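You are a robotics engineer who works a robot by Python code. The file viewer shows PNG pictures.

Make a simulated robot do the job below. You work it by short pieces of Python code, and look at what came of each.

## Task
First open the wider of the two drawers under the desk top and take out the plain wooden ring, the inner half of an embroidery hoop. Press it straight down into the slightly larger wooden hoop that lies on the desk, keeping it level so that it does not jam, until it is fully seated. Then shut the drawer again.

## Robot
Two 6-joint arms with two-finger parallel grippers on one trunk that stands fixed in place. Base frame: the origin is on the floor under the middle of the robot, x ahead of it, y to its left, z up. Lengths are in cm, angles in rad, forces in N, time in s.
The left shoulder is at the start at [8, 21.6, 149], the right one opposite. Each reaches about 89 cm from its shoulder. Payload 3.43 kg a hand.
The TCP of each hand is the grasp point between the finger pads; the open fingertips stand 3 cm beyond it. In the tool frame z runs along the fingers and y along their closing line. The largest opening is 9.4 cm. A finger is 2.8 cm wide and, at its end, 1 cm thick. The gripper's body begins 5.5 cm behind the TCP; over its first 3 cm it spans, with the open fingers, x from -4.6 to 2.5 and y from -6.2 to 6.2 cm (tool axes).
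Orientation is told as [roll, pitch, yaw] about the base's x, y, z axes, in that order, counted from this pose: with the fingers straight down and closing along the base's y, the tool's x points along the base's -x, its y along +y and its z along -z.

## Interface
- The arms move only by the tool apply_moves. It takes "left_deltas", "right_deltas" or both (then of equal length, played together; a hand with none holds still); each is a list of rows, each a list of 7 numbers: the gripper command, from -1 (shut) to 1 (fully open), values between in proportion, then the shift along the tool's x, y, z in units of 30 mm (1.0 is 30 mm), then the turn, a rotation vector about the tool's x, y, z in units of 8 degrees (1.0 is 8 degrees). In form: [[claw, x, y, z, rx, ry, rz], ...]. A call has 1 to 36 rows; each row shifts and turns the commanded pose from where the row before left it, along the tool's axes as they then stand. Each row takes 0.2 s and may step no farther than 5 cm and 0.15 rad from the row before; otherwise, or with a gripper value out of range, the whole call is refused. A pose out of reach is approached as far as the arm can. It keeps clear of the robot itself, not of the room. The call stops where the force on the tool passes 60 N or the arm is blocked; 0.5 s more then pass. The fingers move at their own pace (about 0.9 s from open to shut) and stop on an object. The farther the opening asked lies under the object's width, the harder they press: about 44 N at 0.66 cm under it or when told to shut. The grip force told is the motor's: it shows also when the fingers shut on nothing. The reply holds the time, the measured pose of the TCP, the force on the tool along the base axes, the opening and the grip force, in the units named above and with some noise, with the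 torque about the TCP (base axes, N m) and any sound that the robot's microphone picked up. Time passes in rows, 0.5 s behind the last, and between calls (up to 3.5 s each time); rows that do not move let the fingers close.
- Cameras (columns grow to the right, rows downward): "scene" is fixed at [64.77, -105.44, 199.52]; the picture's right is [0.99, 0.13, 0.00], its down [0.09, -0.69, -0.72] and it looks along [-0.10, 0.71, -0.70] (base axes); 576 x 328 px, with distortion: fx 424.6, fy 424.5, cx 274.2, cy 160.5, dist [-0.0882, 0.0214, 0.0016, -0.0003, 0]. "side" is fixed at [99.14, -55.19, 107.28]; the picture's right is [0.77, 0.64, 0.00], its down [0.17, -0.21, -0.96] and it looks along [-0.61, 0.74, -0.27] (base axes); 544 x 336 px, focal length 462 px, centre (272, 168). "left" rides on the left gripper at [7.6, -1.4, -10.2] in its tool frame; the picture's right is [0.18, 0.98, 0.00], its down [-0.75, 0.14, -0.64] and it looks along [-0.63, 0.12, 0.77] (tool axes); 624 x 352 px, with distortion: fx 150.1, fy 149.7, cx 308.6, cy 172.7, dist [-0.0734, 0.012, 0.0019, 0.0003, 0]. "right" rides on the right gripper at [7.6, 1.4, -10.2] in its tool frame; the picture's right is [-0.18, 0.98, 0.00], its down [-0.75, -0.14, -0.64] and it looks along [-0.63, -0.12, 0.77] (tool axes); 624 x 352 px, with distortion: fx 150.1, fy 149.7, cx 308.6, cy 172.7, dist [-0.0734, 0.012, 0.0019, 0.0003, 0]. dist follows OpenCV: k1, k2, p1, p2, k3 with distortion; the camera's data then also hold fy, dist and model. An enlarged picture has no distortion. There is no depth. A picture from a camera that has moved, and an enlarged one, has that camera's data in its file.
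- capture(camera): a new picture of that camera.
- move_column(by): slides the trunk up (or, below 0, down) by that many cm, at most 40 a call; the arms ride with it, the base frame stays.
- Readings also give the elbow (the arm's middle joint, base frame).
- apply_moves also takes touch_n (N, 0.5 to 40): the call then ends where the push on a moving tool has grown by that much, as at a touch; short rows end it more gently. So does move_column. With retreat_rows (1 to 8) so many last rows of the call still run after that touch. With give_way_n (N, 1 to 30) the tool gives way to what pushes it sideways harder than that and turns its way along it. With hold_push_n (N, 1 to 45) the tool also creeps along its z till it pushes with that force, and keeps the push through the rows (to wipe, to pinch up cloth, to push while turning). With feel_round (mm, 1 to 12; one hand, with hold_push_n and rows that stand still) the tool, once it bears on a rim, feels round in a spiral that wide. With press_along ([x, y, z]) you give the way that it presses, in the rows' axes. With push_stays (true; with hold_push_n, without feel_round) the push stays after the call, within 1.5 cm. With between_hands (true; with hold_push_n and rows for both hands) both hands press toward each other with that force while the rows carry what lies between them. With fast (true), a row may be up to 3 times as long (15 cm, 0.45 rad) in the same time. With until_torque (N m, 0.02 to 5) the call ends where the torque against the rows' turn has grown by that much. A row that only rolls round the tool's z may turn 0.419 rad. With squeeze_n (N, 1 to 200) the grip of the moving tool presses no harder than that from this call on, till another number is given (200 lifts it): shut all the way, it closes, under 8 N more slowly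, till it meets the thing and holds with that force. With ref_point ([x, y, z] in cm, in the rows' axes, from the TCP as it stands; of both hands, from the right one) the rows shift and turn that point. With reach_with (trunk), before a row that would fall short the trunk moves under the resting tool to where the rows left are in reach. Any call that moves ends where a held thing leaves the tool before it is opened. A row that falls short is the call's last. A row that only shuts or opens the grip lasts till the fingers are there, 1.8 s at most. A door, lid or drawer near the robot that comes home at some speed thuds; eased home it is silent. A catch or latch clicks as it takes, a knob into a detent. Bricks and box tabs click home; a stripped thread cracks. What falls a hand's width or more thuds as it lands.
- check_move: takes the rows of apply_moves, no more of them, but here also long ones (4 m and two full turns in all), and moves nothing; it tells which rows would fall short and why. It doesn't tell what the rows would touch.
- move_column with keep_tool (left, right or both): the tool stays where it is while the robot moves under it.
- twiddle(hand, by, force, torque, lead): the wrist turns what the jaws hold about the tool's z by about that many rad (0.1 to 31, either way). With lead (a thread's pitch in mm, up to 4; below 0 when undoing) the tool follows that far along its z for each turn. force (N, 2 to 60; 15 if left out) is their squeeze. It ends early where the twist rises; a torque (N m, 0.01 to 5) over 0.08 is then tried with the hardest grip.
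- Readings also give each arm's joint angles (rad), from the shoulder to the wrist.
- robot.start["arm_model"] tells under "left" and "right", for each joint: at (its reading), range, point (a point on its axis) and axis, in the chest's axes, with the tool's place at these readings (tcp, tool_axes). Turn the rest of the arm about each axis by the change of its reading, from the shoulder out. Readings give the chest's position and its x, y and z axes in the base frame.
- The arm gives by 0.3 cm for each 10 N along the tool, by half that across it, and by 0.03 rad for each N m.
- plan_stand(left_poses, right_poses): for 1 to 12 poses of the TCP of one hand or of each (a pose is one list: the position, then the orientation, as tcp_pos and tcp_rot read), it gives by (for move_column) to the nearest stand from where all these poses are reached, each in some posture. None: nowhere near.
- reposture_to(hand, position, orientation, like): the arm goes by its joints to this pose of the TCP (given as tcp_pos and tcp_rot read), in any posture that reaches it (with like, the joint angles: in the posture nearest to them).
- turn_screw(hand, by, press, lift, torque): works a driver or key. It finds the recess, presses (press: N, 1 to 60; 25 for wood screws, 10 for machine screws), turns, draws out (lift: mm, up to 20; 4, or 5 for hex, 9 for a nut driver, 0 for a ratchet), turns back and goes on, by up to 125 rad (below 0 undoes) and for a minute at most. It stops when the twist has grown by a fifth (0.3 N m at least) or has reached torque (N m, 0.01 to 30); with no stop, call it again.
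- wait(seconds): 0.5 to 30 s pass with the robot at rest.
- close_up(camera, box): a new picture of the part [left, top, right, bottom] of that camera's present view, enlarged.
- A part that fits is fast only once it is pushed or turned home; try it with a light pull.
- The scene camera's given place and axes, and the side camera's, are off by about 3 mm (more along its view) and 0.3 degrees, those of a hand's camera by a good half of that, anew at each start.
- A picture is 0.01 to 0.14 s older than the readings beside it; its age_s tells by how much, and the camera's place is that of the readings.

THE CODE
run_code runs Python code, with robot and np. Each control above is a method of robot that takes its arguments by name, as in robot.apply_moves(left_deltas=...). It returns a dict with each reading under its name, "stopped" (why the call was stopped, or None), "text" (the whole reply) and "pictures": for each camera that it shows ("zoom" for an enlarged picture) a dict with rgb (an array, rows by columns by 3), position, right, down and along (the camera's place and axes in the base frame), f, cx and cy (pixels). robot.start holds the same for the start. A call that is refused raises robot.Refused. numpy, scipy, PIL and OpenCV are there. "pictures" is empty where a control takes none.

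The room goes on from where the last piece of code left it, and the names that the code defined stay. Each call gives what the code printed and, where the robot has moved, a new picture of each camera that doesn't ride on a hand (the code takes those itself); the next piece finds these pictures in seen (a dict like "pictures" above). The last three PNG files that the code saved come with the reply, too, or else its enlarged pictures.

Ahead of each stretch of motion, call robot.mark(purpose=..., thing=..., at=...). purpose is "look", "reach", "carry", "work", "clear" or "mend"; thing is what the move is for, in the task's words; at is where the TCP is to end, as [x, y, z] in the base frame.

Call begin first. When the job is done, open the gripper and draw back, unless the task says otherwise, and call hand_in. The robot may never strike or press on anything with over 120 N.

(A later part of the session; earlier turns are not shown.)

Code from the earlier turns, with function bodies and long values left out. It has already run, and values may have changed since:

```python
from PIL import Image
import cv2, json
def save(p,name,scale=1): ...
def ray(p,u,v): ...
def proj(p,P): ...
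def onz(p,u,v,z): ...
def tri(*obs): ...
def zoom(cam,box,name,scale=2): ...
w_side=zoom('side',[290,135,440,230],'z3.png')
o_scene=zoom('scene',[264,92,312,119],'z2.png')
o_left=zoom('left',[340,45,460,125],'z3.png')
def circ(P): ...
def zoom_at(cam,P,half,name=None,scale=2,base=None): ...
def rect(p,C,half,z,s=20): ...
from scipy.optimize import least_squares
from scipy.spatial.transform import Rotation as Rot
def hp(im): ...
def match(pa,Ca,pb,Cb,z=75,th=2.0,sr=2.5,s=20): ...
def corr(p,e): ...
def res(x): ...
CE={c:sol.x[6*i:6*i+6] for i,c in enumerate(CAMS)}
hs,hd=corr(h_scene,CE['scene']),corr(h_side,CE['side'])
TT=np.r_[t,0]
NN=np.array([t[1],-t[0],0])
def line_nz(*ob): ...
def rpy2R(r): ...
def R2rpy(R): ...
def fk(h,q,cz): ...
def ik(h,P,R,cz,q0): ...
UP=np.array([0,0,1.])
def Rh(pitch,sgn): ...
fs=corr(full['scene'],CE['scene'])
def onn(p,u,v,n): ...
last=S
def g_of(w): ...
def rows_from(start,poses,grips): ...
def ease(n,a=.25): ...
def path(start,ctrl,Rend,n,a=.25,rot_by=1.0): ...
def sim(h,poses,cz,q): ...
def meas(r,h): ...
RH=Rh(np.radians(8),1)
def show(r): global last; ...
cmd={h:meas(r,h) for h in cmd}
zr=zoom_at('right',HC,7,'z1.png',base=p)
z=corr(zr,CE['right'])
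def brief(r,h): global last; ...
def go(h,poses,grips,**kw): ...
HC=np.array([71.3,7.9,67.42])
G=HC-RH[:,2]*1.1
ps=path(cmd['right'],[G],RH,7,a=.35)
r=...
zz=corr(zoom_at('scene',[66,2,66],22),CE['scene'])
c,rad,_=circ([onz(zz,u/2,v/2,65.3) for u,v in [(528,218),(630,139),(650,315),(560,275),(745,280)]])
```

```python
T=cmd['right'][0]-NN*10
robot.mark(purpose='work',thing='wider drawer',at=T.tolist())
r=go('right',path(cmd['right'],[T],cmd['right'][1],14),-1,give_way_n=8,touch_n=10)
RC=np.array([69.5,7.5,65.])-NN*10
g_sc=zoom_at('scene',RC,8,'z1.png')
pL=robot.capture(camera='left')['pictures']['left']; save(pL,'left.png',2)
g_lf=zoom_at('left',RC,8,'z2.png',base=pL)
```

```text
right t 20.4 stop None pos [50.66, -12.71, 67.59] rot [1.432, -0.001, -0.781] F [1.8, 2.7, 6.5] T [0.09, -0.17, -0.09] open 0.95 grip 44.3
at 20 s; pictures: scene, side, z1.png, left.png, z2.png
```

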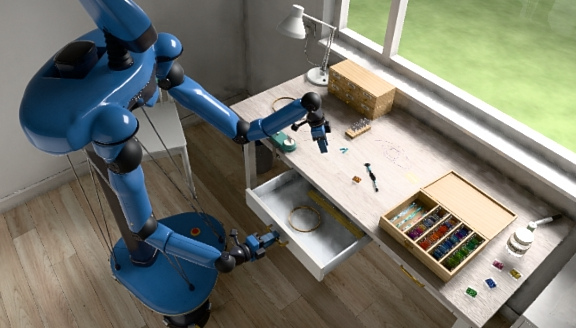

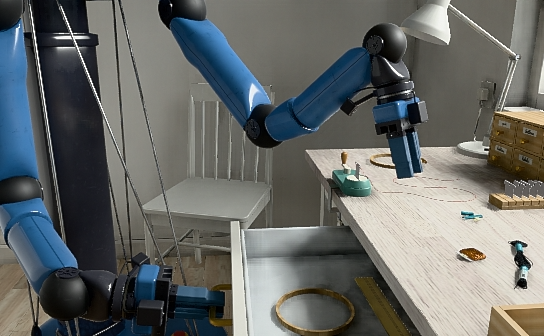

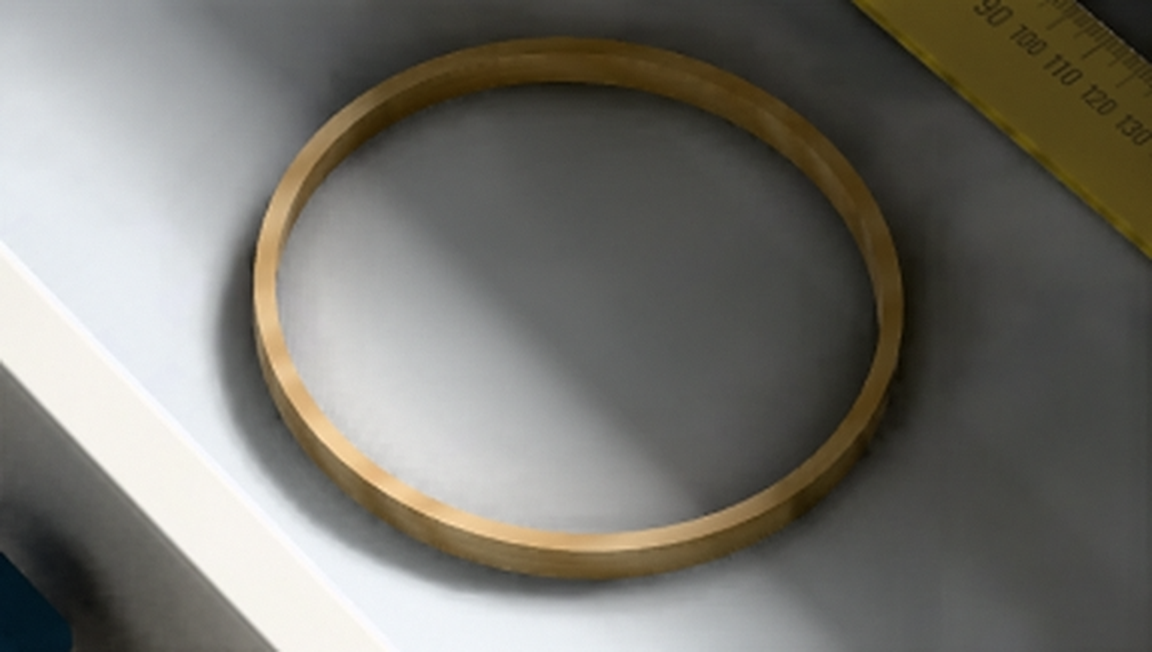

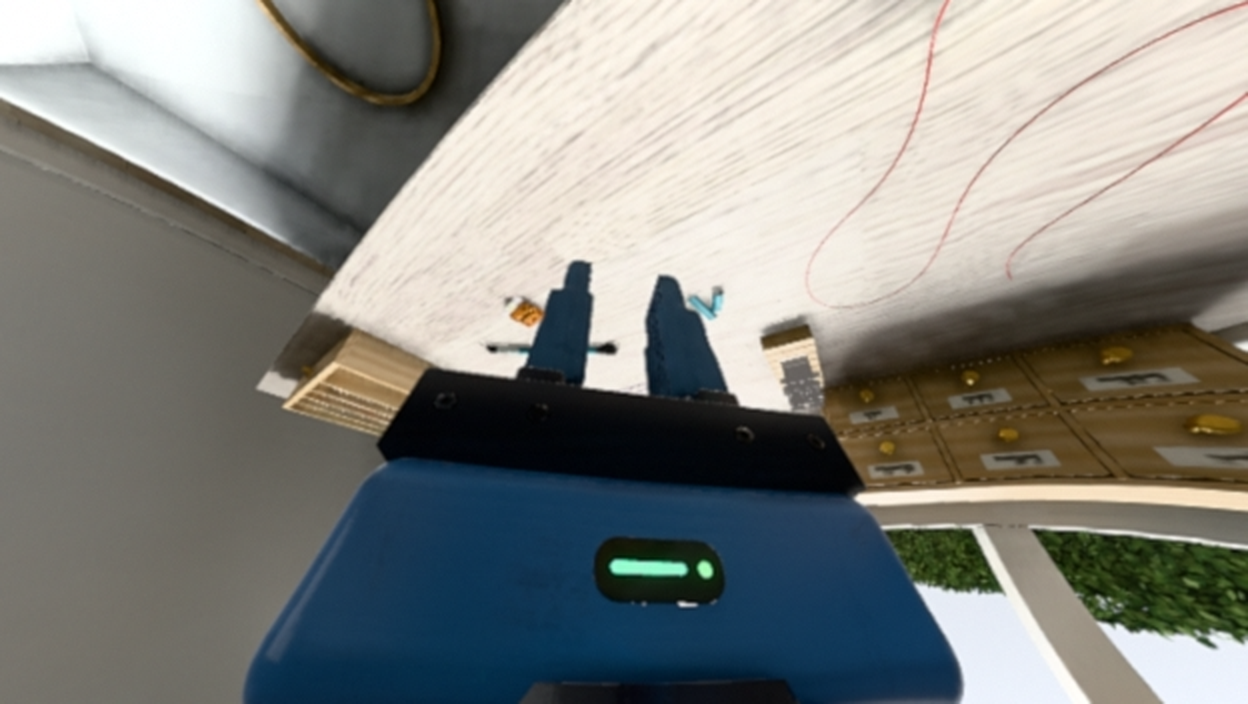

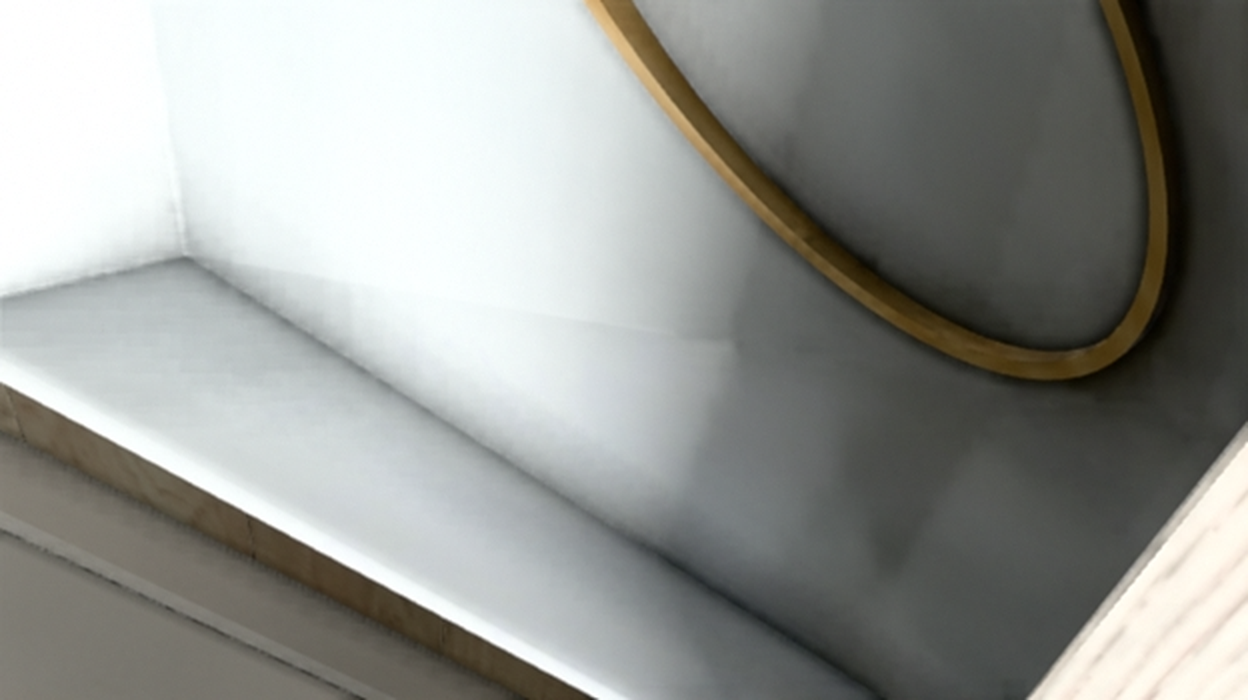

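```python
from scipy.ndimage import map_coordinates, gaussian_filter
g_sd=zoom_at('side',RC,8)
def wood(p):
    a=np.asarray(p['rgb']).astype(float)
    return gaussian_filter((a[...,0]-a[...,2])/(a[...,0]+a[...,2]+12),0.7)
def ringpts(m,kind,th,cam):
    # m: cx,cy,ztop,Ro,Ri,h,(tilt dz/dx, dz/dy); silhouette points
    u=np.stack([np.cos(th),np.sin(th),0*th],1); R=m[3] if kind=='o' else m[4]
    nrm=np.array([-m[6],-m[7],1.]) if len(m)>6 else UP; nrm=nrm/np.linalg.norm(nrm)
    if len(m)>6:
        ax=np.cross(UP,nrm); u=u@Rot.from_rotvec(ax).as_matrix().T
    P=np.array(m[:3])+R*u; facing=((cam-P)*u).sum(1)>0
    low=facing if kind=='o' else ~facing
    return P-np.outer(low*m[5],nrm)
def edges(p,m,sr=6,kinds='oi',thr=0.02,excl=None):
    W=wood(p); out=[]; th=np.radians(np.arange(0,360,3.)); H_,W_=W.shape
    for k in kinds:
        P=ringpts(m,k,th,p['position']); uv=proj(p,P); tg=proj(p,P+0.01*np.stack([-np.sin(th),np.cos(th),0*th],1))-uv
        nr=np.stack([tg[:,1],-tg[:,0]],1); nr/=np.linalg.norm(nr,axis=1)[:,None]
        o=proj(p,P+0.01*np.stack([np.cos(th),np.sin(th),0*th],1))-uv; nr*=np.sign((nr*o).sum(1))[:,None]*(1 if k=='o' else -1)
        s=np.arange(-sr,sr+.01,.25)
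        for i in range(len(th)):
            if excl and excl(k,np.degrees(th[i])): continue
            if not(sr<uv[i,0]<W_-sr and sr<uv[i,1]<H_-sr): continue
            q=uv[i]+s[:,None]*nr[i]; g=-np.gradient(map_coordinates(W,[q[:,1]-.5,q[:,0]-.5],order=3),s); j=g.argmax()
            if g[j]>thr and 0<j<len(s)-1: out.append((k,th[i],q[j],nr[i]))
    return out
def eres(p,m,E):
    r=[]
    for k in 'oi':
        e=[x for x in E if x[0]==k]
        if e: r.append(((proj(p,ringpts(m,k,np.array([x[1] for x in e]),p['position']))-np.array([x[2] for x in e]))*np.array([x[3] for x in e])).sum(1))
    return np.concatenate(r) if r else np.zeros(0)
def fitring(ps,m,free,srs=(16,8,4,3),**kw):
    m=np.array(m,float)
    for sr in srs:
        Es=[edges(p,m,sr,**kw) for p in ps]
        def f(x):
            mm=m.copy(); mm[free]=x; return np.concatenate([eres(p,mm,E) for p,E in zip(ps,Es)])
        s=least_squares(f,m[free],loss='cauchy',f_scale=max(.6,sr/6)); m[free]=s.x
    print('fit',np.round(m,3).tolist(),'n',[len(E) for E in Es],'med',np.median(np.abs(s.fun)).round(2))
    return m
def draw(p,ms,name,scale=2):
    im=cv2.resize(np.asarray(p['rgb']).astype(np.uint8),None,fx=scale,fy=scale,interpolation=cv2.INTER_CUBIC); th=np.radians(np.arange(0,360,3.))
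    for m,col in zip(ms,[(255,0,0),(0,0,255),(0,200,0)]):
        for k in 'oi':
            for u,v in proj(p,ringpts(m,k,th,p['position']))*scale:
                if abs(u)<1e4 and abs(v)<1e4: cv2.circle(im,(int(u),int(v)),1,col,-1)
    Image.fromarray(im).save(name)
ps=[corr(g_sc,CE['scene']),corr(g_sd,CE['side']),corr(g_lf,CE['left'])]
c,rad,_=circ([onz(ps[0],u/2,v/2,65.3) for u,v in [(254,290),(570,37),(903,295),(590,550)]])
m=fitring(ps[:1],[*c,65.3,rad,rad-.42,1],[0,1,3,4,5])
mR=fitring(ps,m,[0,1,2,3,4,5])
for i,p in enumerate(ps): draw(p,[mR],f'z{i}.png')
ph=[corr(o_scene,CE['scene']),corr(w_side,CE['side']),corr(o_left,CE['left'])]
mH=fitring(ph,[47.92,59.37,75.97,6.84,6.42,1],[0,1,2,3,4,5],srs=(4,3,3))
```

```text
fit [62.214, 0.276, 65.3, 6.368, 5.909, 0.858] n [236] med 0.26
fit [62.227, 0.474, 65.071, 6.373, 5.925, 0.871] n [237, 222, 114] med 0.48
fit [47.854, 59.539, 75.727, 6.911, 6.367, 0.765] n [225, 220, 232] med 0.5
at 20 s; pictures: z0.png, z1.png, z2.png
```

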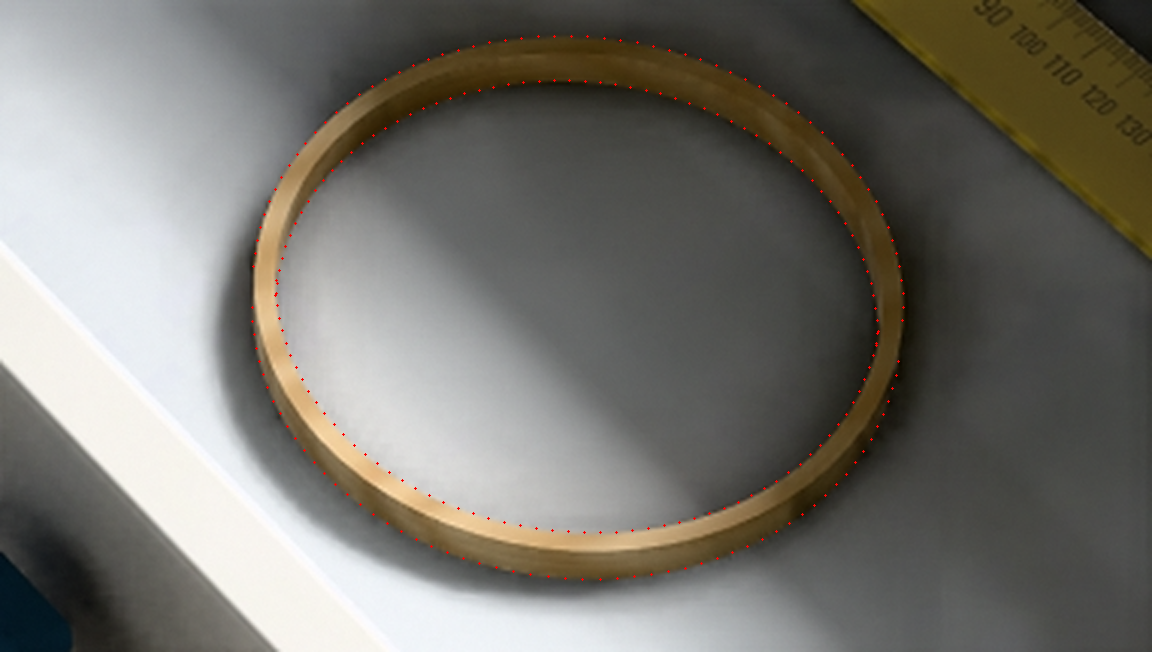

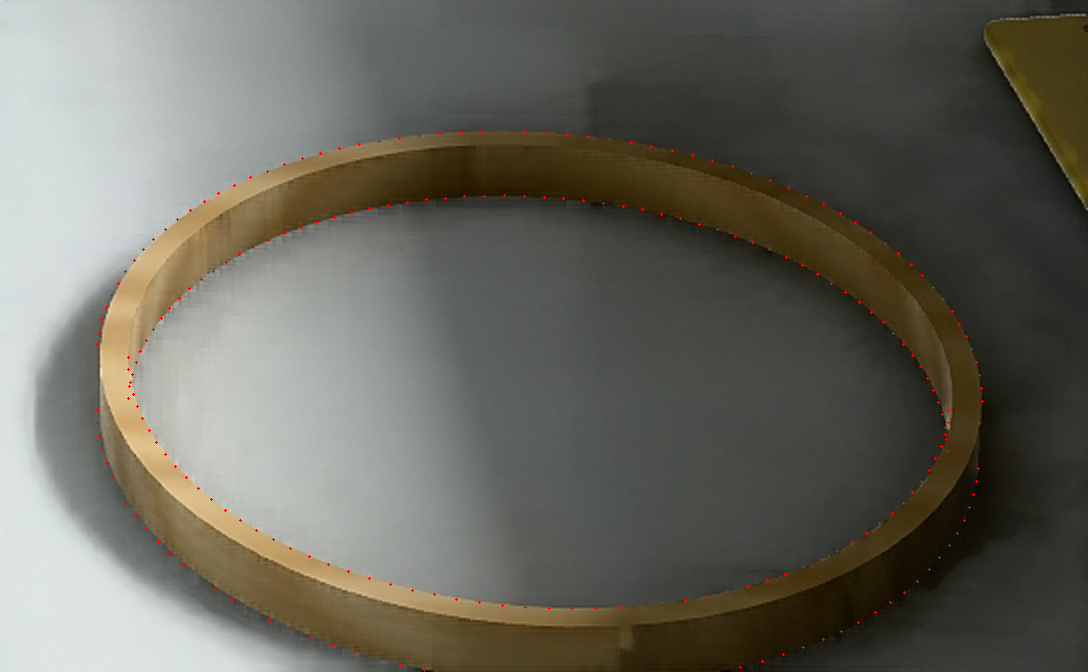

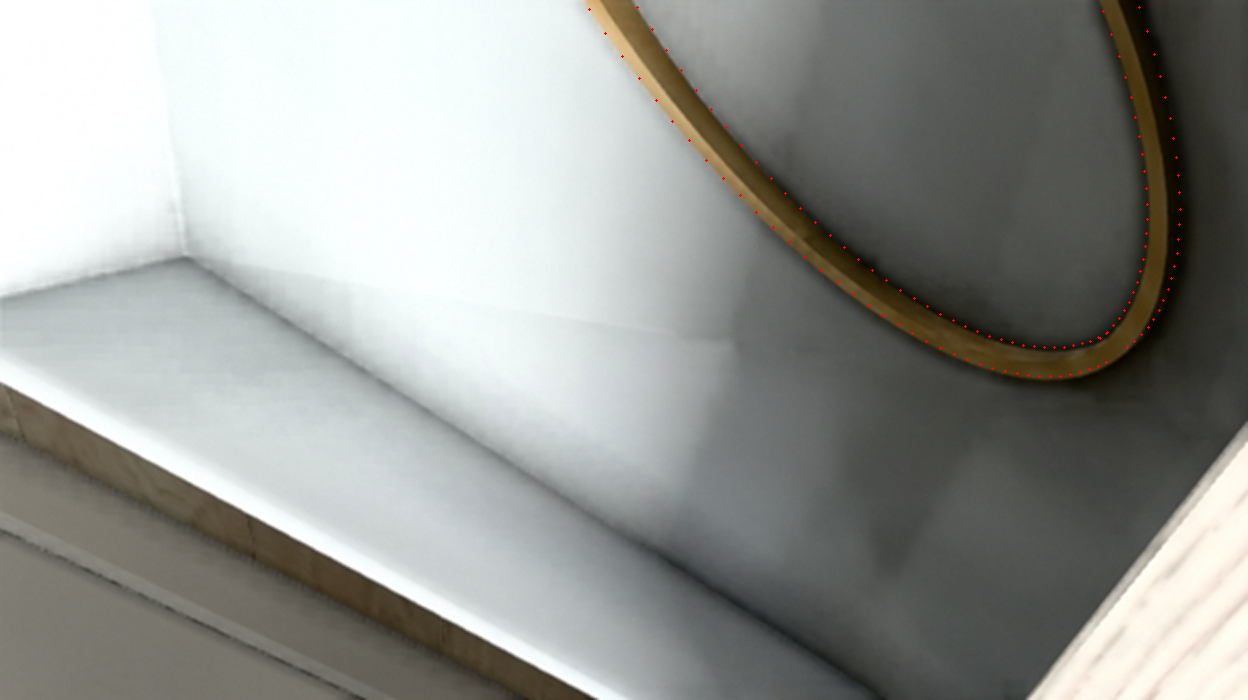

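```python
yawP=np.radians(-15); RP=rpy2R([0,0,yawP])
def pinch(mr,R): return np.array([mr[0],mr[1],0])-R[:,1]*6.07
PP=pinch(mR,RP); PP[2]=65.07+3+1.5
print(PP,ik('left',PP-UP*2,RP,114,last['left_joint angles']))
pl=path(cmd['left'],[np.array([63,0,87.]),PP+UP*14,PP],RP,15,a=.35,rot_by=.95)
q=sim('left',pl,114,last['left_joint angles'])
print(robot.check_move(left_deltas=rows_from(cmd['left'],pl,[g_of(2.4)]*15))['text'])
```

```text
[60.66 -5.39 69.57] (array([-0.47,  0.74,  0.  ,  0.89,  0.  , -1.63,  0.21]), np.float64(1.956888767772478e-10))
[66.93 21.63 86.51] [ 0.    0.7   1.55  0.   -1.97 -0.  ] 0.0 [34.28 21.6  88.83]
[66.73 20.51 86.53] [-0.02  0.71  1.56 -0.   -1.98  0.01] 0.0 [34.29 21.06 88.84]
[66.38 18.66 86.55] [-0.05  0.71  1.56 -0.01 -2.    0.02] 0.0 [34.3  20.15 88.89]
[65.88 16.06 86.53] [-0.1   0.71  1.55 -0.02 -2.01  0.05] 0.37 [34.26 18.88 88.95]
[65.22 12.72 86.41] [-0.16  0.72  1.52 -0.03 -2.01  0.08] 0.91 [34.19 17.25 89.1 ]
[64.42  8.88 86.09] [-0.23  0.73  1.48 -0.04 -2.01  0.12] 1.29 [34.09 15.36 89.39]
[63.56  5.06 85.43] [-0.3   0.74  1.44 -0.04 -2.01  0.16] 1.32 [33.92 13.5  89.76]
[62.68  1.4  84.2 ] [-0.36  0.75  1.39 -0.04 -2.01  0.19] 0.87 [33.6  11.76 90.06]
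[61.82 -1.79 82.03] [-0.42  0.75  1.33 -0.03 -2.    0.22] 0.0 [33.05 10.38 90.08]
[61.17 -3.95 78.82] [-0.45  0.74  1.24 -0.02 -1.93  0.24] 0.0 [32.5   9.58 89.9 ]
[60.84 -4.91 75.59] [-0.47  0.74  1.15 -0.01 -1.86  0.23] 0.0 [32.21  9.3  89.75]
[60.71 -5.26 72.97] [-0.47  0.74  1.06 -0.   -1.79  0.22] 0.0 [32.19  9.2  89.78]
[60.67 -5.37 71.08] [-0.47  0.74  1.    0.   -1.74  0.21] 0.0 [32.24  9.16 89.85]
[60.66 -5.39 69.95] [-0.47  0.74  0.96  0.   -1.71  0.21] 0.0 [32.2   9.16 89.81]
[60.66 -5.39 69.57] [-0.47  0.74  0.95  0.   -1.7   0.21] 0.0 [32.2   9.17 89.8 ]
left hand would fall short: row 4, 5, 6 (row 4: joint 5 at its end (1 is at the shoulder); short by 0.9 cm and 0.017 rad; another posture of the arm reaches the last pose; with reach_with the robot looks for a place from which the rows are in reach)
at 20 s; pictures: scene, side
```

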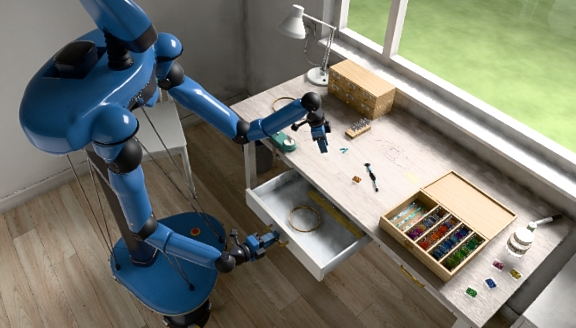

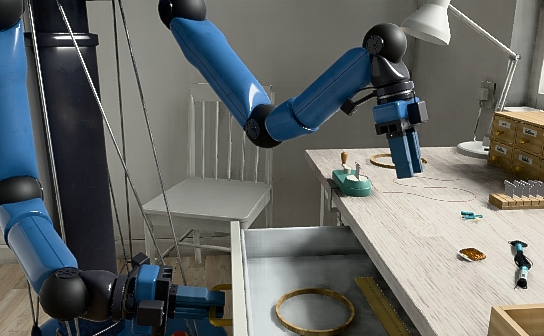

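```python
pl=path(cmd['left'],[np.array([64,0,81.]),PP+UP*11,PP],RP,14,a=.35)
c=robot.check_move(left_deltas=rows_from(cmd['left'],pl,[g_of(2.4)]*14)); print(c['text'])
print([ (round(P@NN,1),round(P[2],1)) for P,_ in pl])
if 'every row' in c['text']:
    robot.mark(purpose='reach',thing='plain wooden ring',at=(PP-UP*1.95).tolist())
    r=go('left',pl,g_of(2.4))
    RC=np.array([*mR[:2],64.6])
    pL=robot.capture(camera='left')['pictures']['left']
    a_lf=zoom_at('left',RC-RP[:,1]*1.5,9,'z0.png',base=pL)
    a_sd=zoom_at('side',PP-UP*3,4,'z1.png')
    a_sc=zoom_at('scene',RC-RP[:,1]*1.5,8,'z2.png')
```

```text
every row is in reach
[(np.float64(62.6), np.float64(86.4)), (np.float64(61.6), np.float64(86.1)), (np.float64(60.0), np.float64(85.6)), (np.float64(57.8), np.float64(85.0)), (np.float64(54.9), np.float64(84.1)), (np.float64(51.7), np.float64(83.1)), (np.float64(48.5), np.float64(82.0)), (np.float64(45.3), np.float64(80.6)), (np.float64(42.2), np.float64(78.7)), (np.float64(40.1), np.float64(75.9)), (np.float64(39.3), np.float64(73.2)), (np.float64(39.0), np.float64(71.2)), (np.float64(39.0), np.float64(70.0)), (np.float64(39.0), np.float64(69.6))]
left t 23.5 stop None pos [60.67, -5.61, 69.78] rot [-0.001, -0.005, -0.26] F [-1.1, 0.0, -0.2] T [0.0, -0.01, 0.0] open 2.44 grip 0.1
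at 24 s; pictures: scene, side, z0.png, z1.png, z2.png
```

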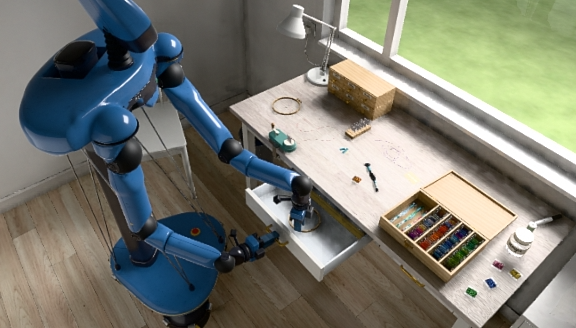

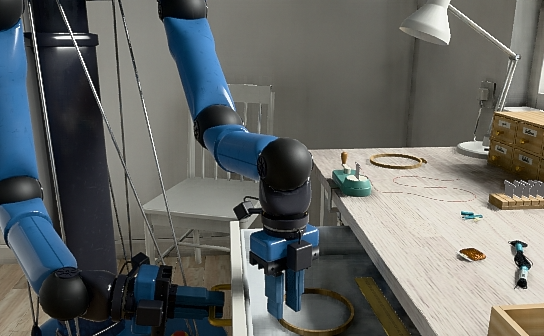

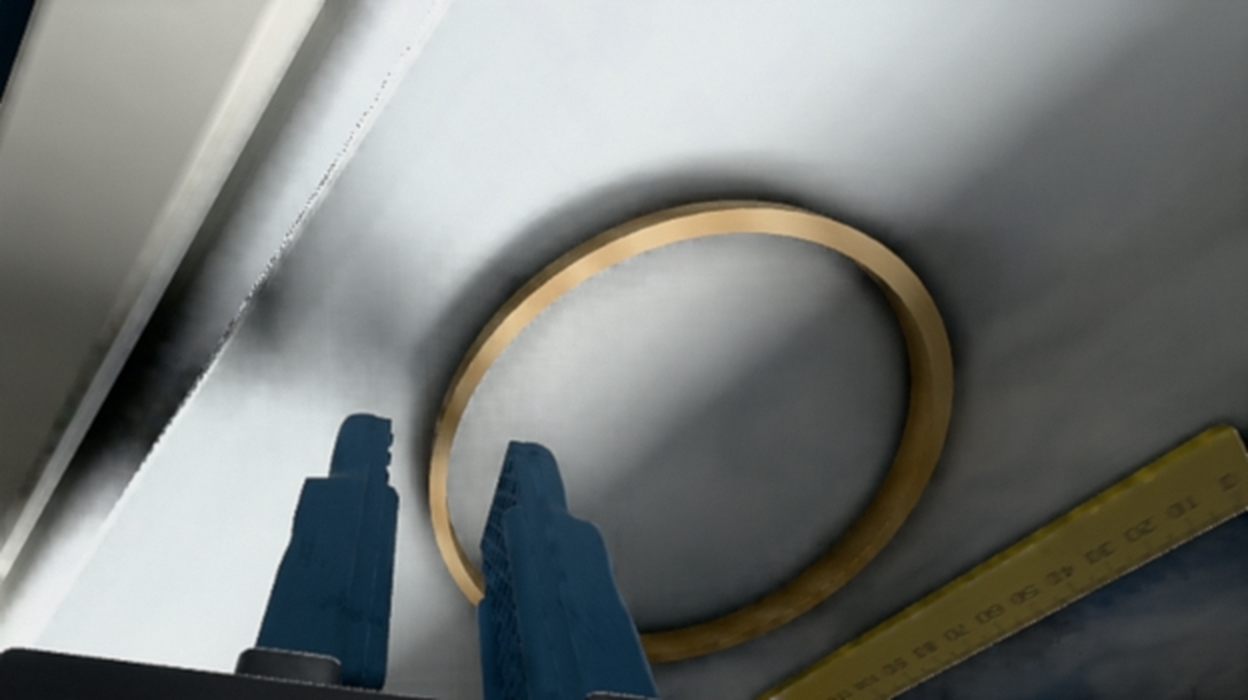

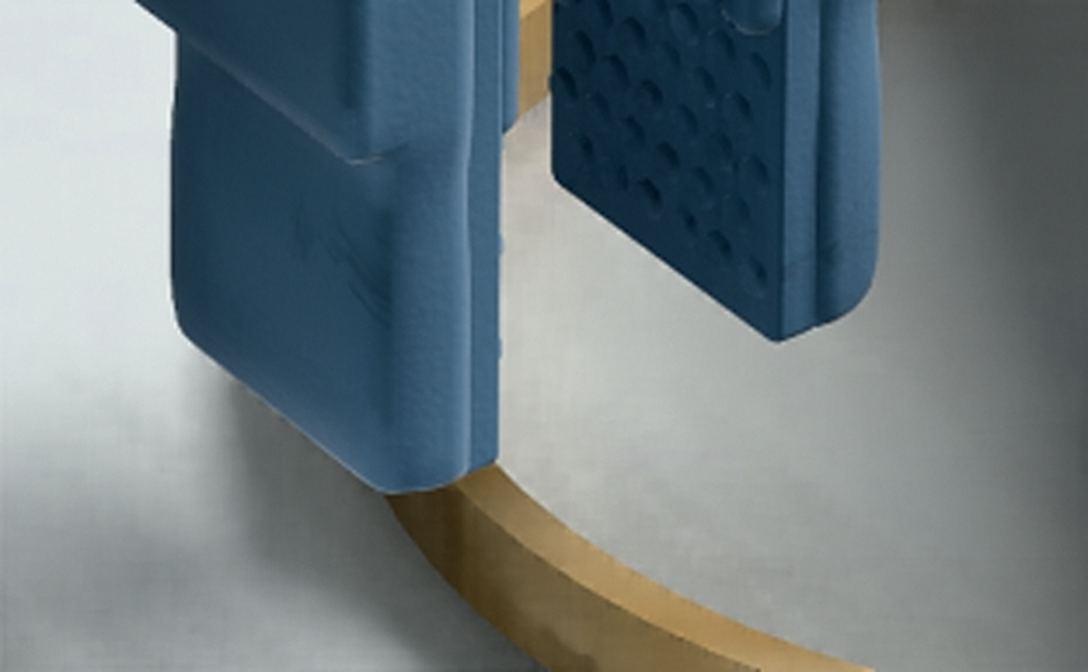

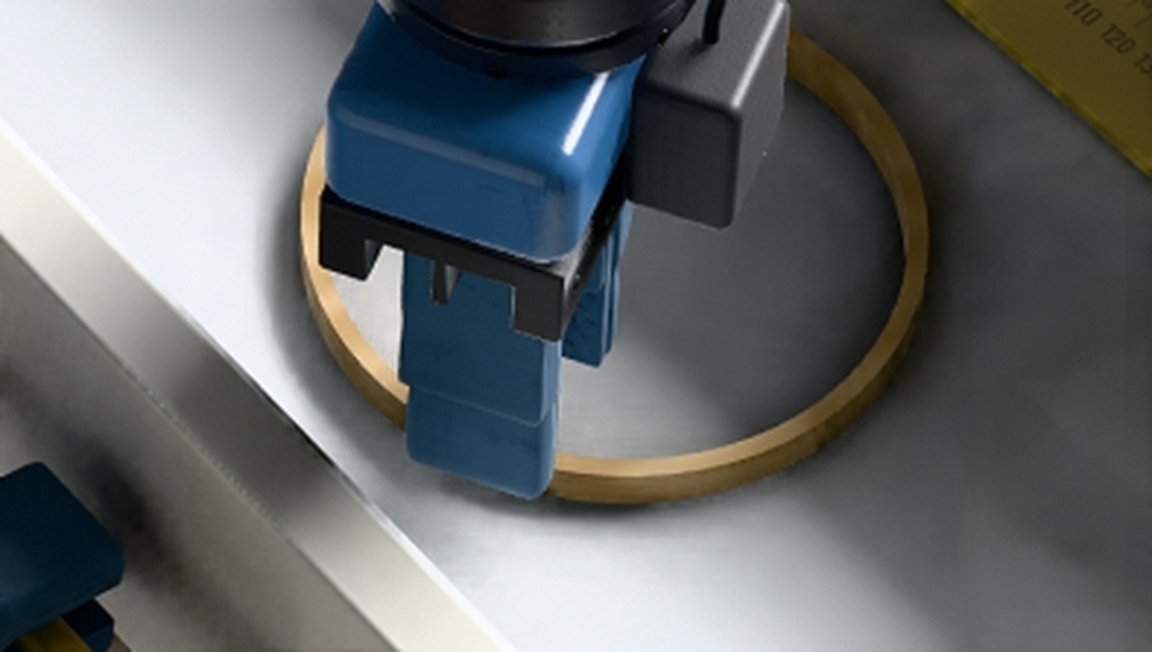

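```python
P,R=meas(last,'left'); w=last['left_opening']/2
sd,lf,sc=corr(a_sd,CE['side']),corr(a_lf,CE['left']),corr(a_sc,CE['scene'])
X,e=tri((sd,553/2,180/2),(lf,511/2,441/2)); print('inner finger +x corner (tool)',R.T@(X-P),e)
X,e=tri((sd,778/2,343/2),(sc,598/2,367/2)); print('inner finger -x corner (tool)',R.T@(X-P),e)
for nm,uv,y in [('a',(553,180),w),('b',(778,343),w),('c',(498,462),-w)]:
    o,d=ray(sd,uv[0]/2,uv[1]/2); o=R.T@(o-P); d=R.T@d; print(nm,o+d*(3-o[2])/d[2])
for uv in [(511,441),(391,419)]:
    o,d=ray(lf,uv[0]/2,uv[1]/2); o=R.T@(o-P); d=R.T@d; print('lf',o+d*(3-o[2])/d[2])
m1=fitring([lf],[*mR[:3],6.36,5.94,.89],[0,1,2],srs=(8,4,3))
m2=fitring([lf,ps[0],ps[1]],mR,[0,1,2,3,4,5],srs=(6,4,3))
print(R.T@(m1[:3]-P),R.T@(m2[:3]-P))
draw(lf,[m1],'z0.png')
```

```text
inner finger +x corner (tool) [1.49 1.43 2.94] [0.08, 0.08]
inner finger -x corner (tool) [-1.23  1.32  2.93] [0.02, 0.02]
a [1.56 1.39 3.  ]
b [-1.14  1.42  3.  ]
c [-1.14 -1.16  3.  ]
lf [1.42 1.52 3.  ]
lf [ 1.44 -1.13  3.  ]
fit [62.173, 0.584, 65.278, 6.36, 5.94, 0.89] n [211] med 0.5
fit [62.215, 0.507, 65.041, 6.377, 5.92, 0.86] n [144, 237, 219] med 0.52
[0.16 6.38 4.49] [0.1  6.31 4.73]
at 24 s; pictures: z0.png
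```

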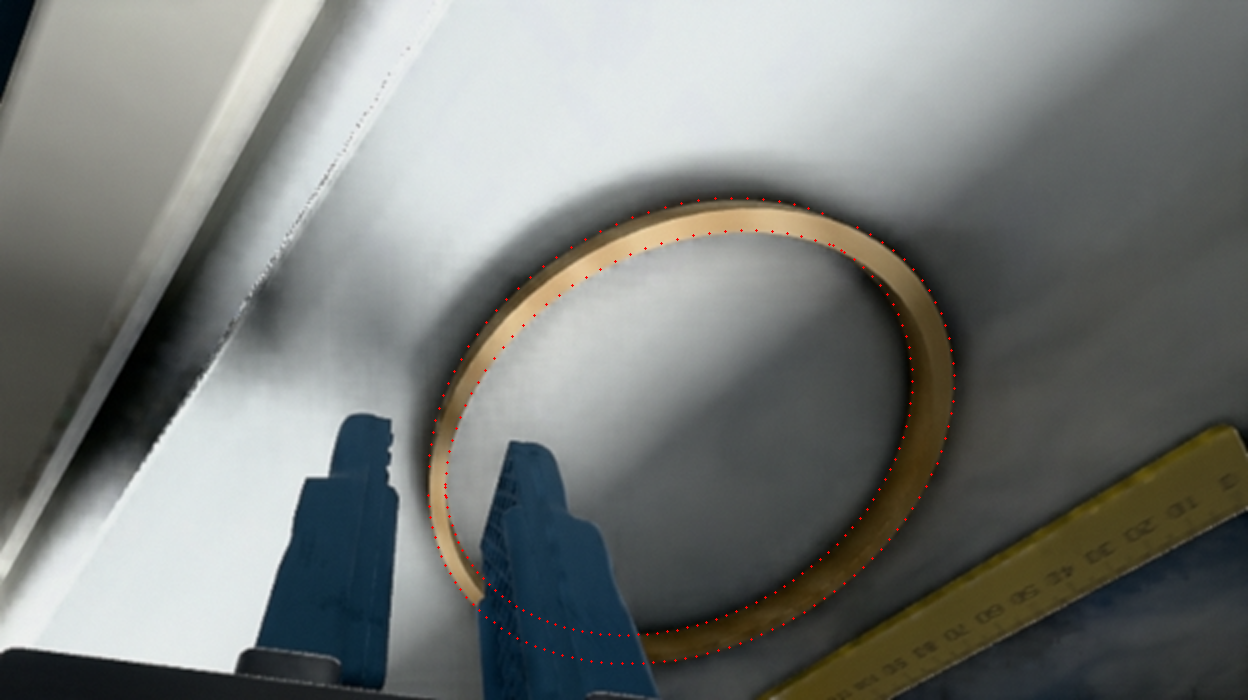

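```python
T=cmd['left'][0]-UP*2.2+RP[:,1]*0.11
robot.mark(purpose='reach',thing='plain wooden ring',at=T.tolist())
pl=path(cmd['left'],[T],RP,4,a=.4)
r=go('left',pl+[pl[-1]]*2,[g_of(2.4)]*4+[-1,-1],squeeze_n=25)
pL=robot.capture(camera='left')['pictures']['left']
b_lf=zoom_at('left',RC,7.5,'z0.png',base=pL)
b_sd=zoom_at('side',T-UP*2,4,'z1.png')
m1=fitring([corr(b_lf,CE['left'])],[*m1[:6],0,0],[0,1,2,6,7],srs=(8,4,3))
P,R=meas(last,'left'); print(R.T@(m1[:3]-P))
```

```text
left t 26.1 stop None pos [60.61, -5.36, 67.61] rot [-0.002, -0.001, -0.261] F [-0.2, -0.7, -0.9] T [0.01, 0.01, -0.03] open 0.42 grip 43.7
fit [62.148, 0.59, 65.156, 6.36, 5.94, 0.89, -0.007, -0.01] n [179] med 0.35
[0.05 6.15 2.44]
at 26 s; pictures: scene, side, z0.png, z1.png
```

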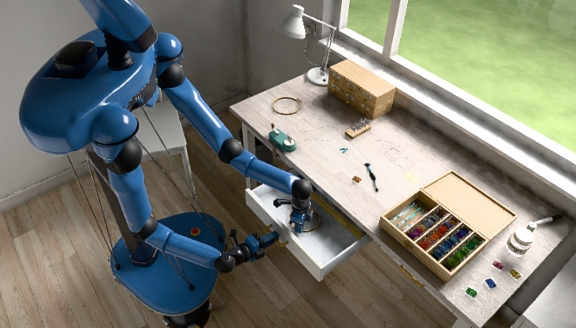

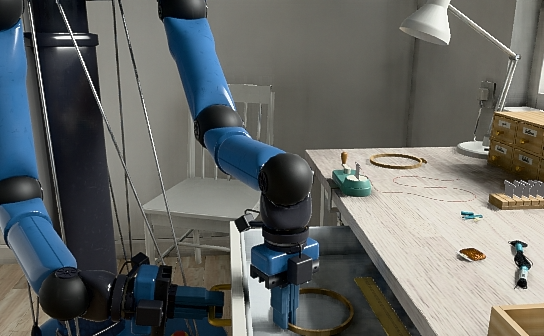

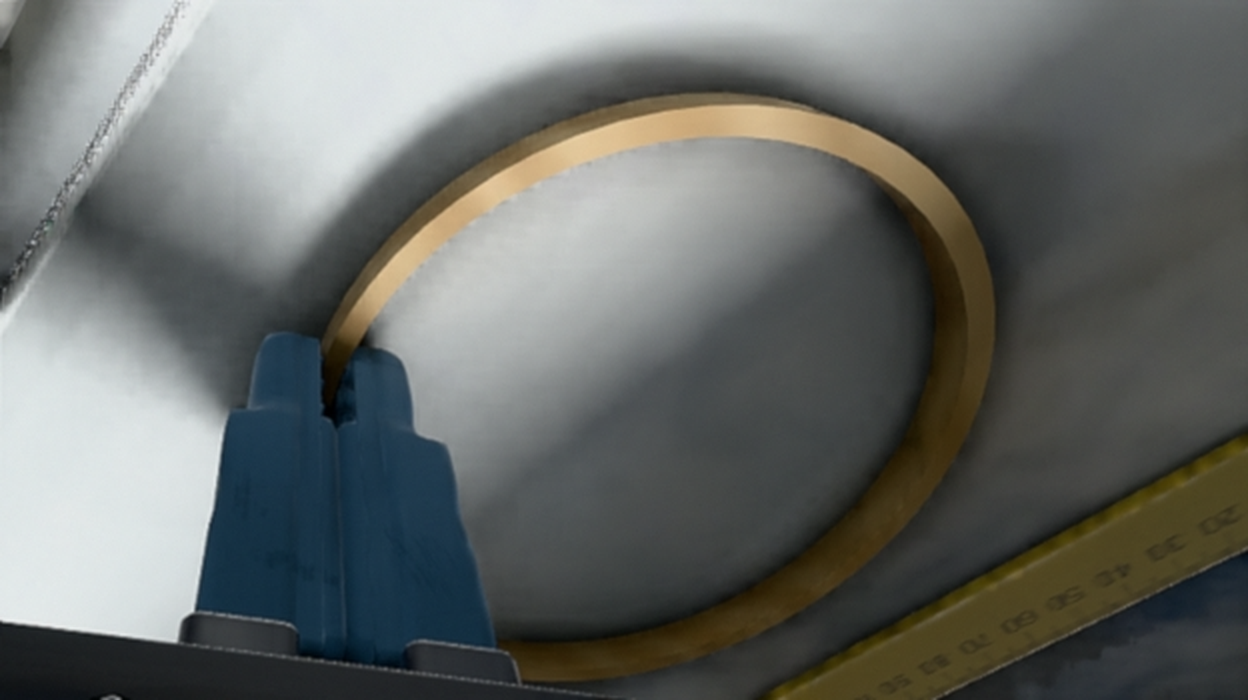

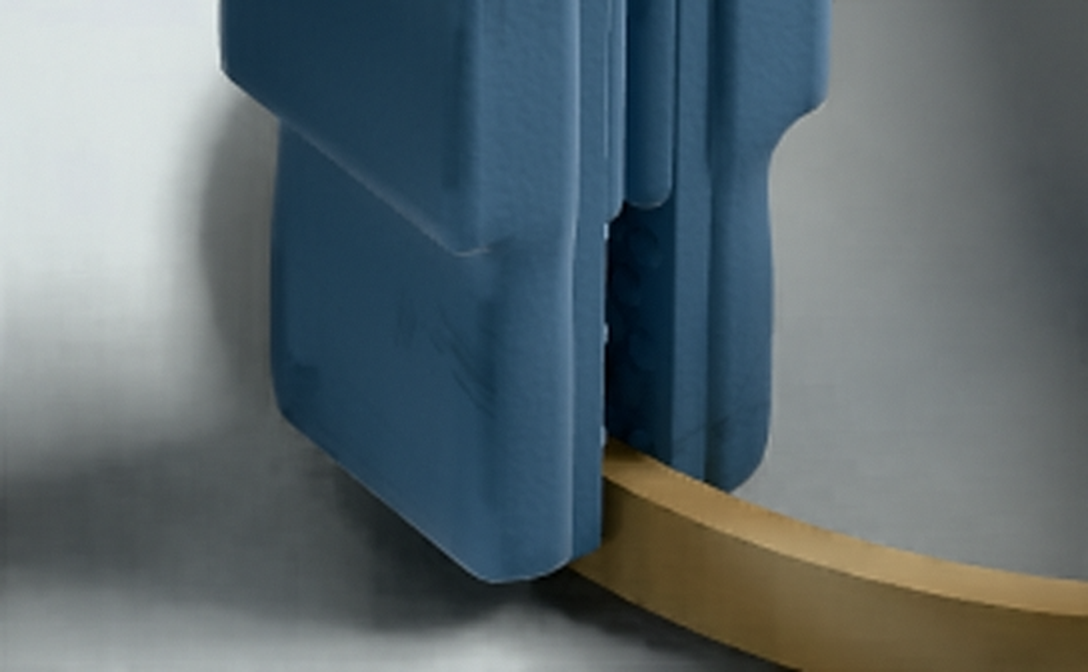

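```python
robot.mark(purpose='carry',thing='plain wooden ring',at=[47.9,53.3,80.0])
r=robot.move_column(by=14,keep_tool='right'); brief(r,'left'); brief(r,'right'); print(r['chest position'],r['left_joint angles'])
cmd['left'][0]=cmd['left'][0]+UP*14
RC2=RC+UP*14
c_lf=zoom_at('left',RC2,7.5,'z0.png')
c_sd=zoom_at('side',RC2,7.5,'z1.png')
m=m1.copy(); m[2]+=14
mc=fitring([corr(c_lf,CE['left'])],m,[0,1,2,6,7],srs=(12,8,4,3))
P,R=meas(last,'left'); print(R.T@(mc[:3]-P))
mc2=fitring([corr(c_sd,CE['side'])],mc,[0,1,2,6,7],srs=(12,8,4,3))
mc3=fitring([corr(c_sd,CE['side']),corr(c_lf,CE['left'])],mc,[0,1,2,6,7],srs=(12,8,4,3))
hp_sd=zoom_at('side',[47.9,59.4,75.5],8,'z2.png')
hp_sc=zoom_at('scene',[47.9,59.4,75.5],8)
```

```text
left t 28.7 stop None pos [60.75, -5.34, 81.66] rot [-0.002, -0.002, -0.261] F [0.1, -0.4, -0.8] T [0.01, 0.01, -0.02] open 0.43 grip 26.8
right t 28.7 stop None pos [50.64, -12.88, 67.75] rot [1.437, -0.003, -0.785] F [-1.9, 1.2, 6.2] T [0.19, -0.19, 0.0] open 0.95 grip 44.2
[-0.07, -0.16, 127.99] [-0.473, 0.744, 0.0, 0.892, 0.003, -1.632, 0.213]
fit [62.192, 0.676, 79.234, 6.36, 5.94, 0.89, -0.009, -0.014] n [172] med 0.28
[0.16 6.19 2.41]
fit [62.63, -0.586, 79.638, 6.36, 5.94, 0.89, 0.001, -0.012] n [161] med 0.69
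fit [62.272, 0.7, 79.032, 6.36, 5.94, 0.89, 0.007, 0.003] n [110, 159] med 0.73
at 29 s; pictures: scene, side, z0.png, z1.png, z2.png
```

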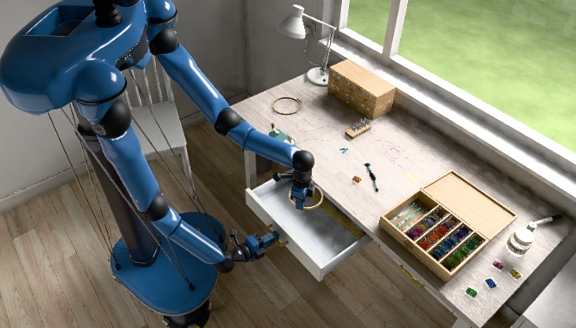

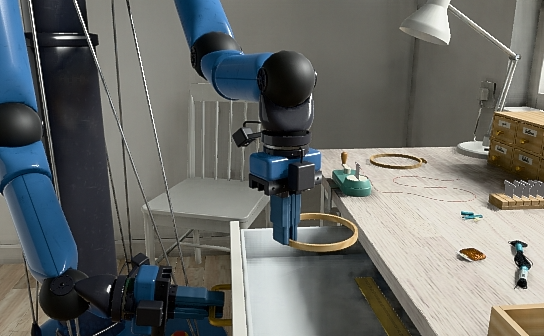

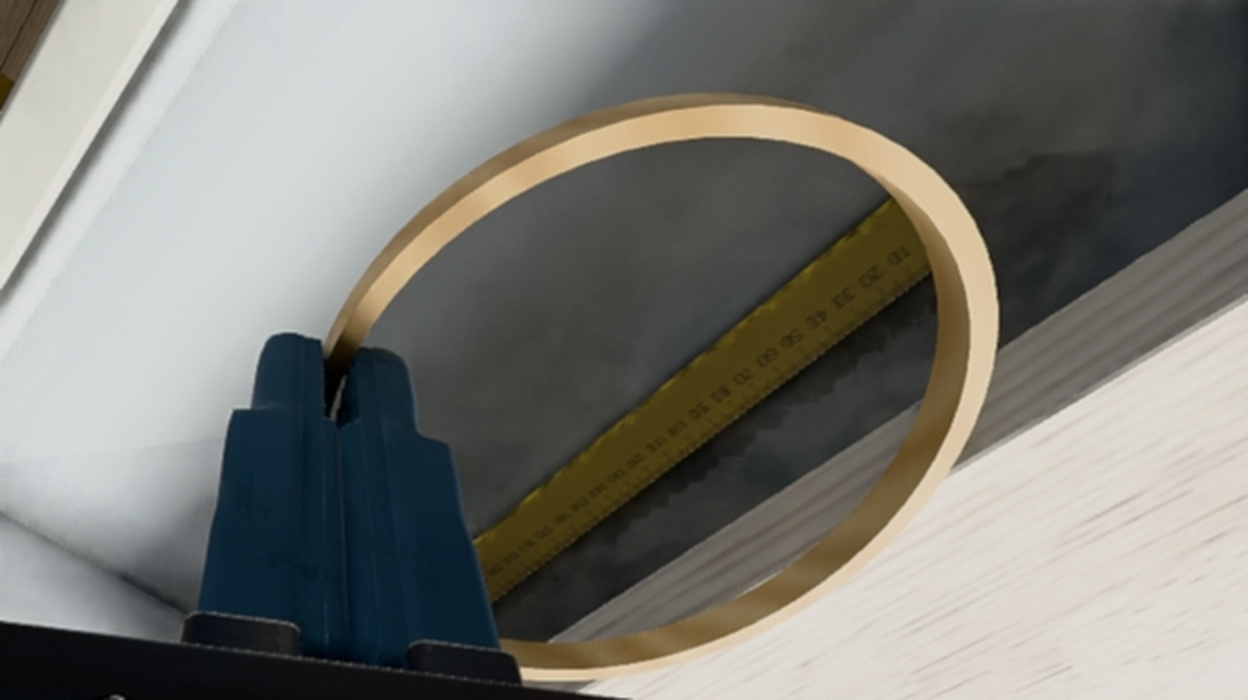

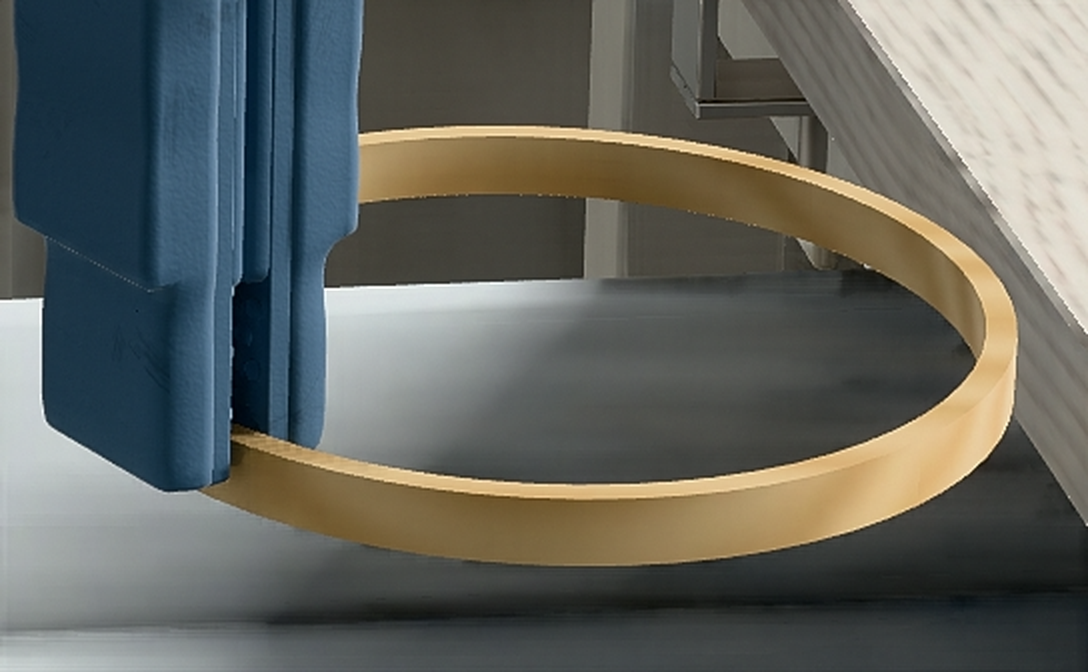

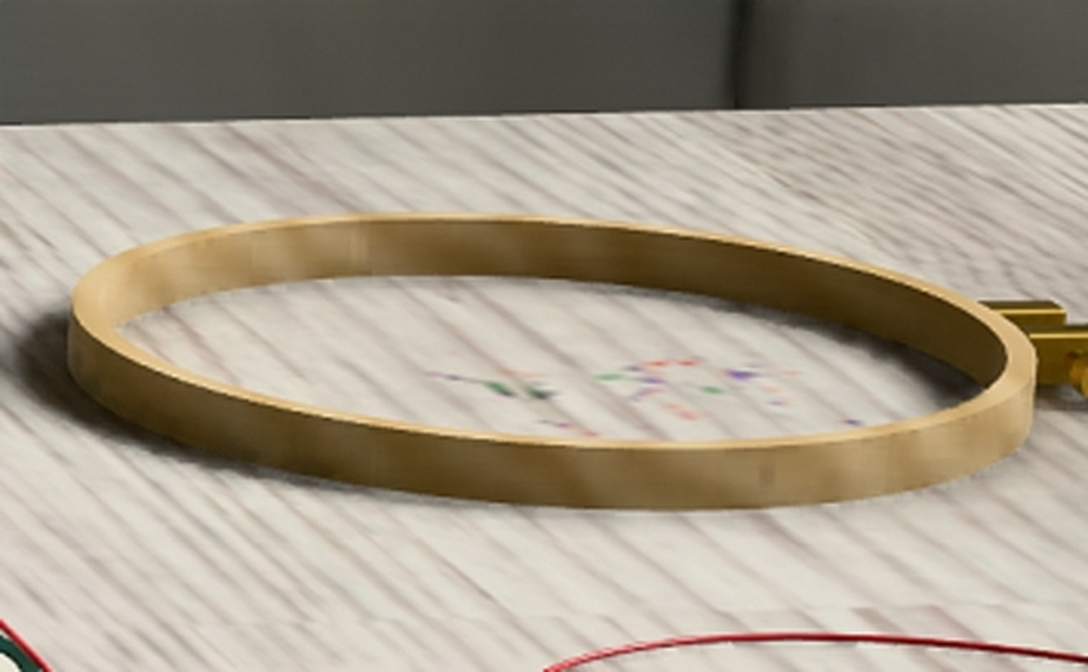

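```python
off=meas(last,'left')[0]-cmd['left'][0]; print(off)
PH=pinch([47.9,59.45],RP); PH[2]=80.2
pl=path(cmd['left'],[np.array([66,12,87.]),np.array([74,42,86.]),PH+np.array([6,-2,4.]),PH-off],RP,24,a=.3)
for P,_ in pl:
    c=P+RP[:,1]*6.07
    print(P, 'winder gap %.1f crank %.1f stand %.1f'%(np.linalg.norm(c[:2]-[52.5,30.1])-6.35-3.7,np.linalg.norm(c[:2]-[44.3,38.5])-7.4,np.linalg.norm(c[:2]-onz(fs,868/2.5,335/2.5,75)[:2])-6.35))
print(robot.check_move(left_deltas=rows_from(cmd['left'],pl,[-1]*24))['text'])
```

```text
[ 0.07 -0.06  0.29]
[60.76 -5.02 81.45] winder gap 20.8 crank 34.4 stand 38.2
[61.   -4.24 81.7 ] winder gap 20.2 crank 33.8 stand 37.4
[61.4  -2.93 82.07] winder gap 19.1 crank 32.8 stand 36.0
[61.94 -1.07 82.54] winder gap 17.6 crank 31.4 stand 34.1
[62.61  1.34 83.07] winder gap 15.7 crank 29.7 stand 31.6
[63.36  4.32 83.61] winder gap 13.4 crank 27.6 stand 28.5
[64.16  7.89 84.13] winder gap 11.0 crank 25.3 stand 24.9
[64.88 11.88 84.59] winder gap 8.6 crank 23.0 stand 21.0
[65.4  15.92 84.93] winder gap 6.6 crank 20.8 stand 17.1
[65.69 20.   85.16] winder gap 5.3 crank 18.8 stand 13.4
[65.69 24.08 85.28] winder gap 4.7 crank 17.1 stand 10.0
[65.37 28.16 85.31] winder gap 4.9 crank 15.7 stand 7.3
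[64.67 32.19 85.23] winder gap 5.8 crank 14.5 stand 5.8
[63.54 36.12 85.05] winder gap 7.3 crank 13.7 stand 6.0
[61.95 39.87 84.74] winder gap 9.1 crank 13.1 stand 7.9
[59.87 43.36 84.32] winder gap 11.1 crank 12.8 stand 11.0
[57.33 46.5  83.75] winder gap 13.1 crank 12.7 stand 14.6
[54.67 48.98 83.09] winder gap 15.0 crank 12.8 stand 18.1
[52.21 50.77 82.4 ] winder gap 16.5 crank 13.1 stand 21.1
[50.08 52.   81.71] winder gap 17.7 crank 13.3 stand 23.6
[48.39 52.82 81.05] winder gap 18.6 crank 13.6 stand 25.5
[47.19 53.31 80.48] winder gap 19.3 crank 13.7 stand 26.8
[46.49 53.57 80.06] winder gap 19.6 crank 13.9 stand 27.5
[46.26 53.64 79.91] winder gap 19.7 crank 13.9 stand 27.7
every row is in reach
at 29 s; pictures: scene, side
```

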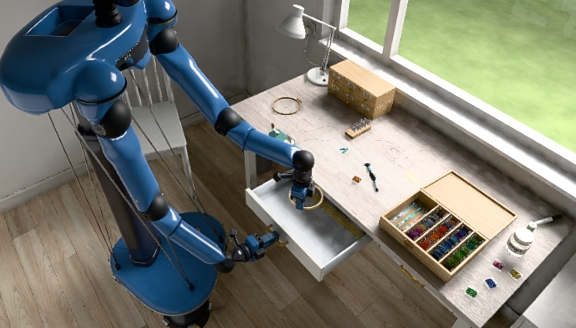

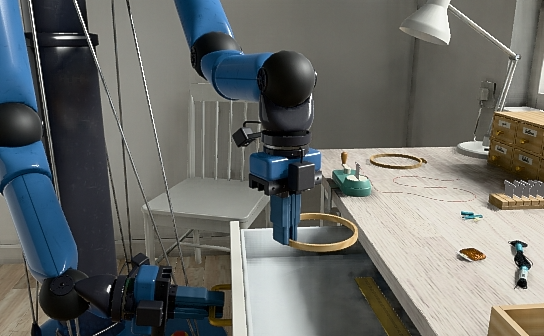

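```python
robot.mark(purpose='carry',thing='plain wooden ring',at=(PH-UP*1.3).tolist())
r=go('left',pl,-1)
HCN=np.array([47.9,59.45,76.2])
def look3():
    return zoom_at('left',HCN,8,'z0.png'),zoom_at('side',HCN,8,'z1.png'),zoom_at('scene',HCN,8,'z2.png')
d_lf,d_sd,d_sc=look3()
```

```text
left t 33.8 stop None pos [46.11, 53.4, 80.02] rot [-0.002, -0.002, -0.261] F [-0.3, 0.1, 0.1] T [-0.01, 0.0, -0.01] open 0.43 grip 27.0
at 34 s; pictures: scene, side, z0.png, z1.png, z2.png
```

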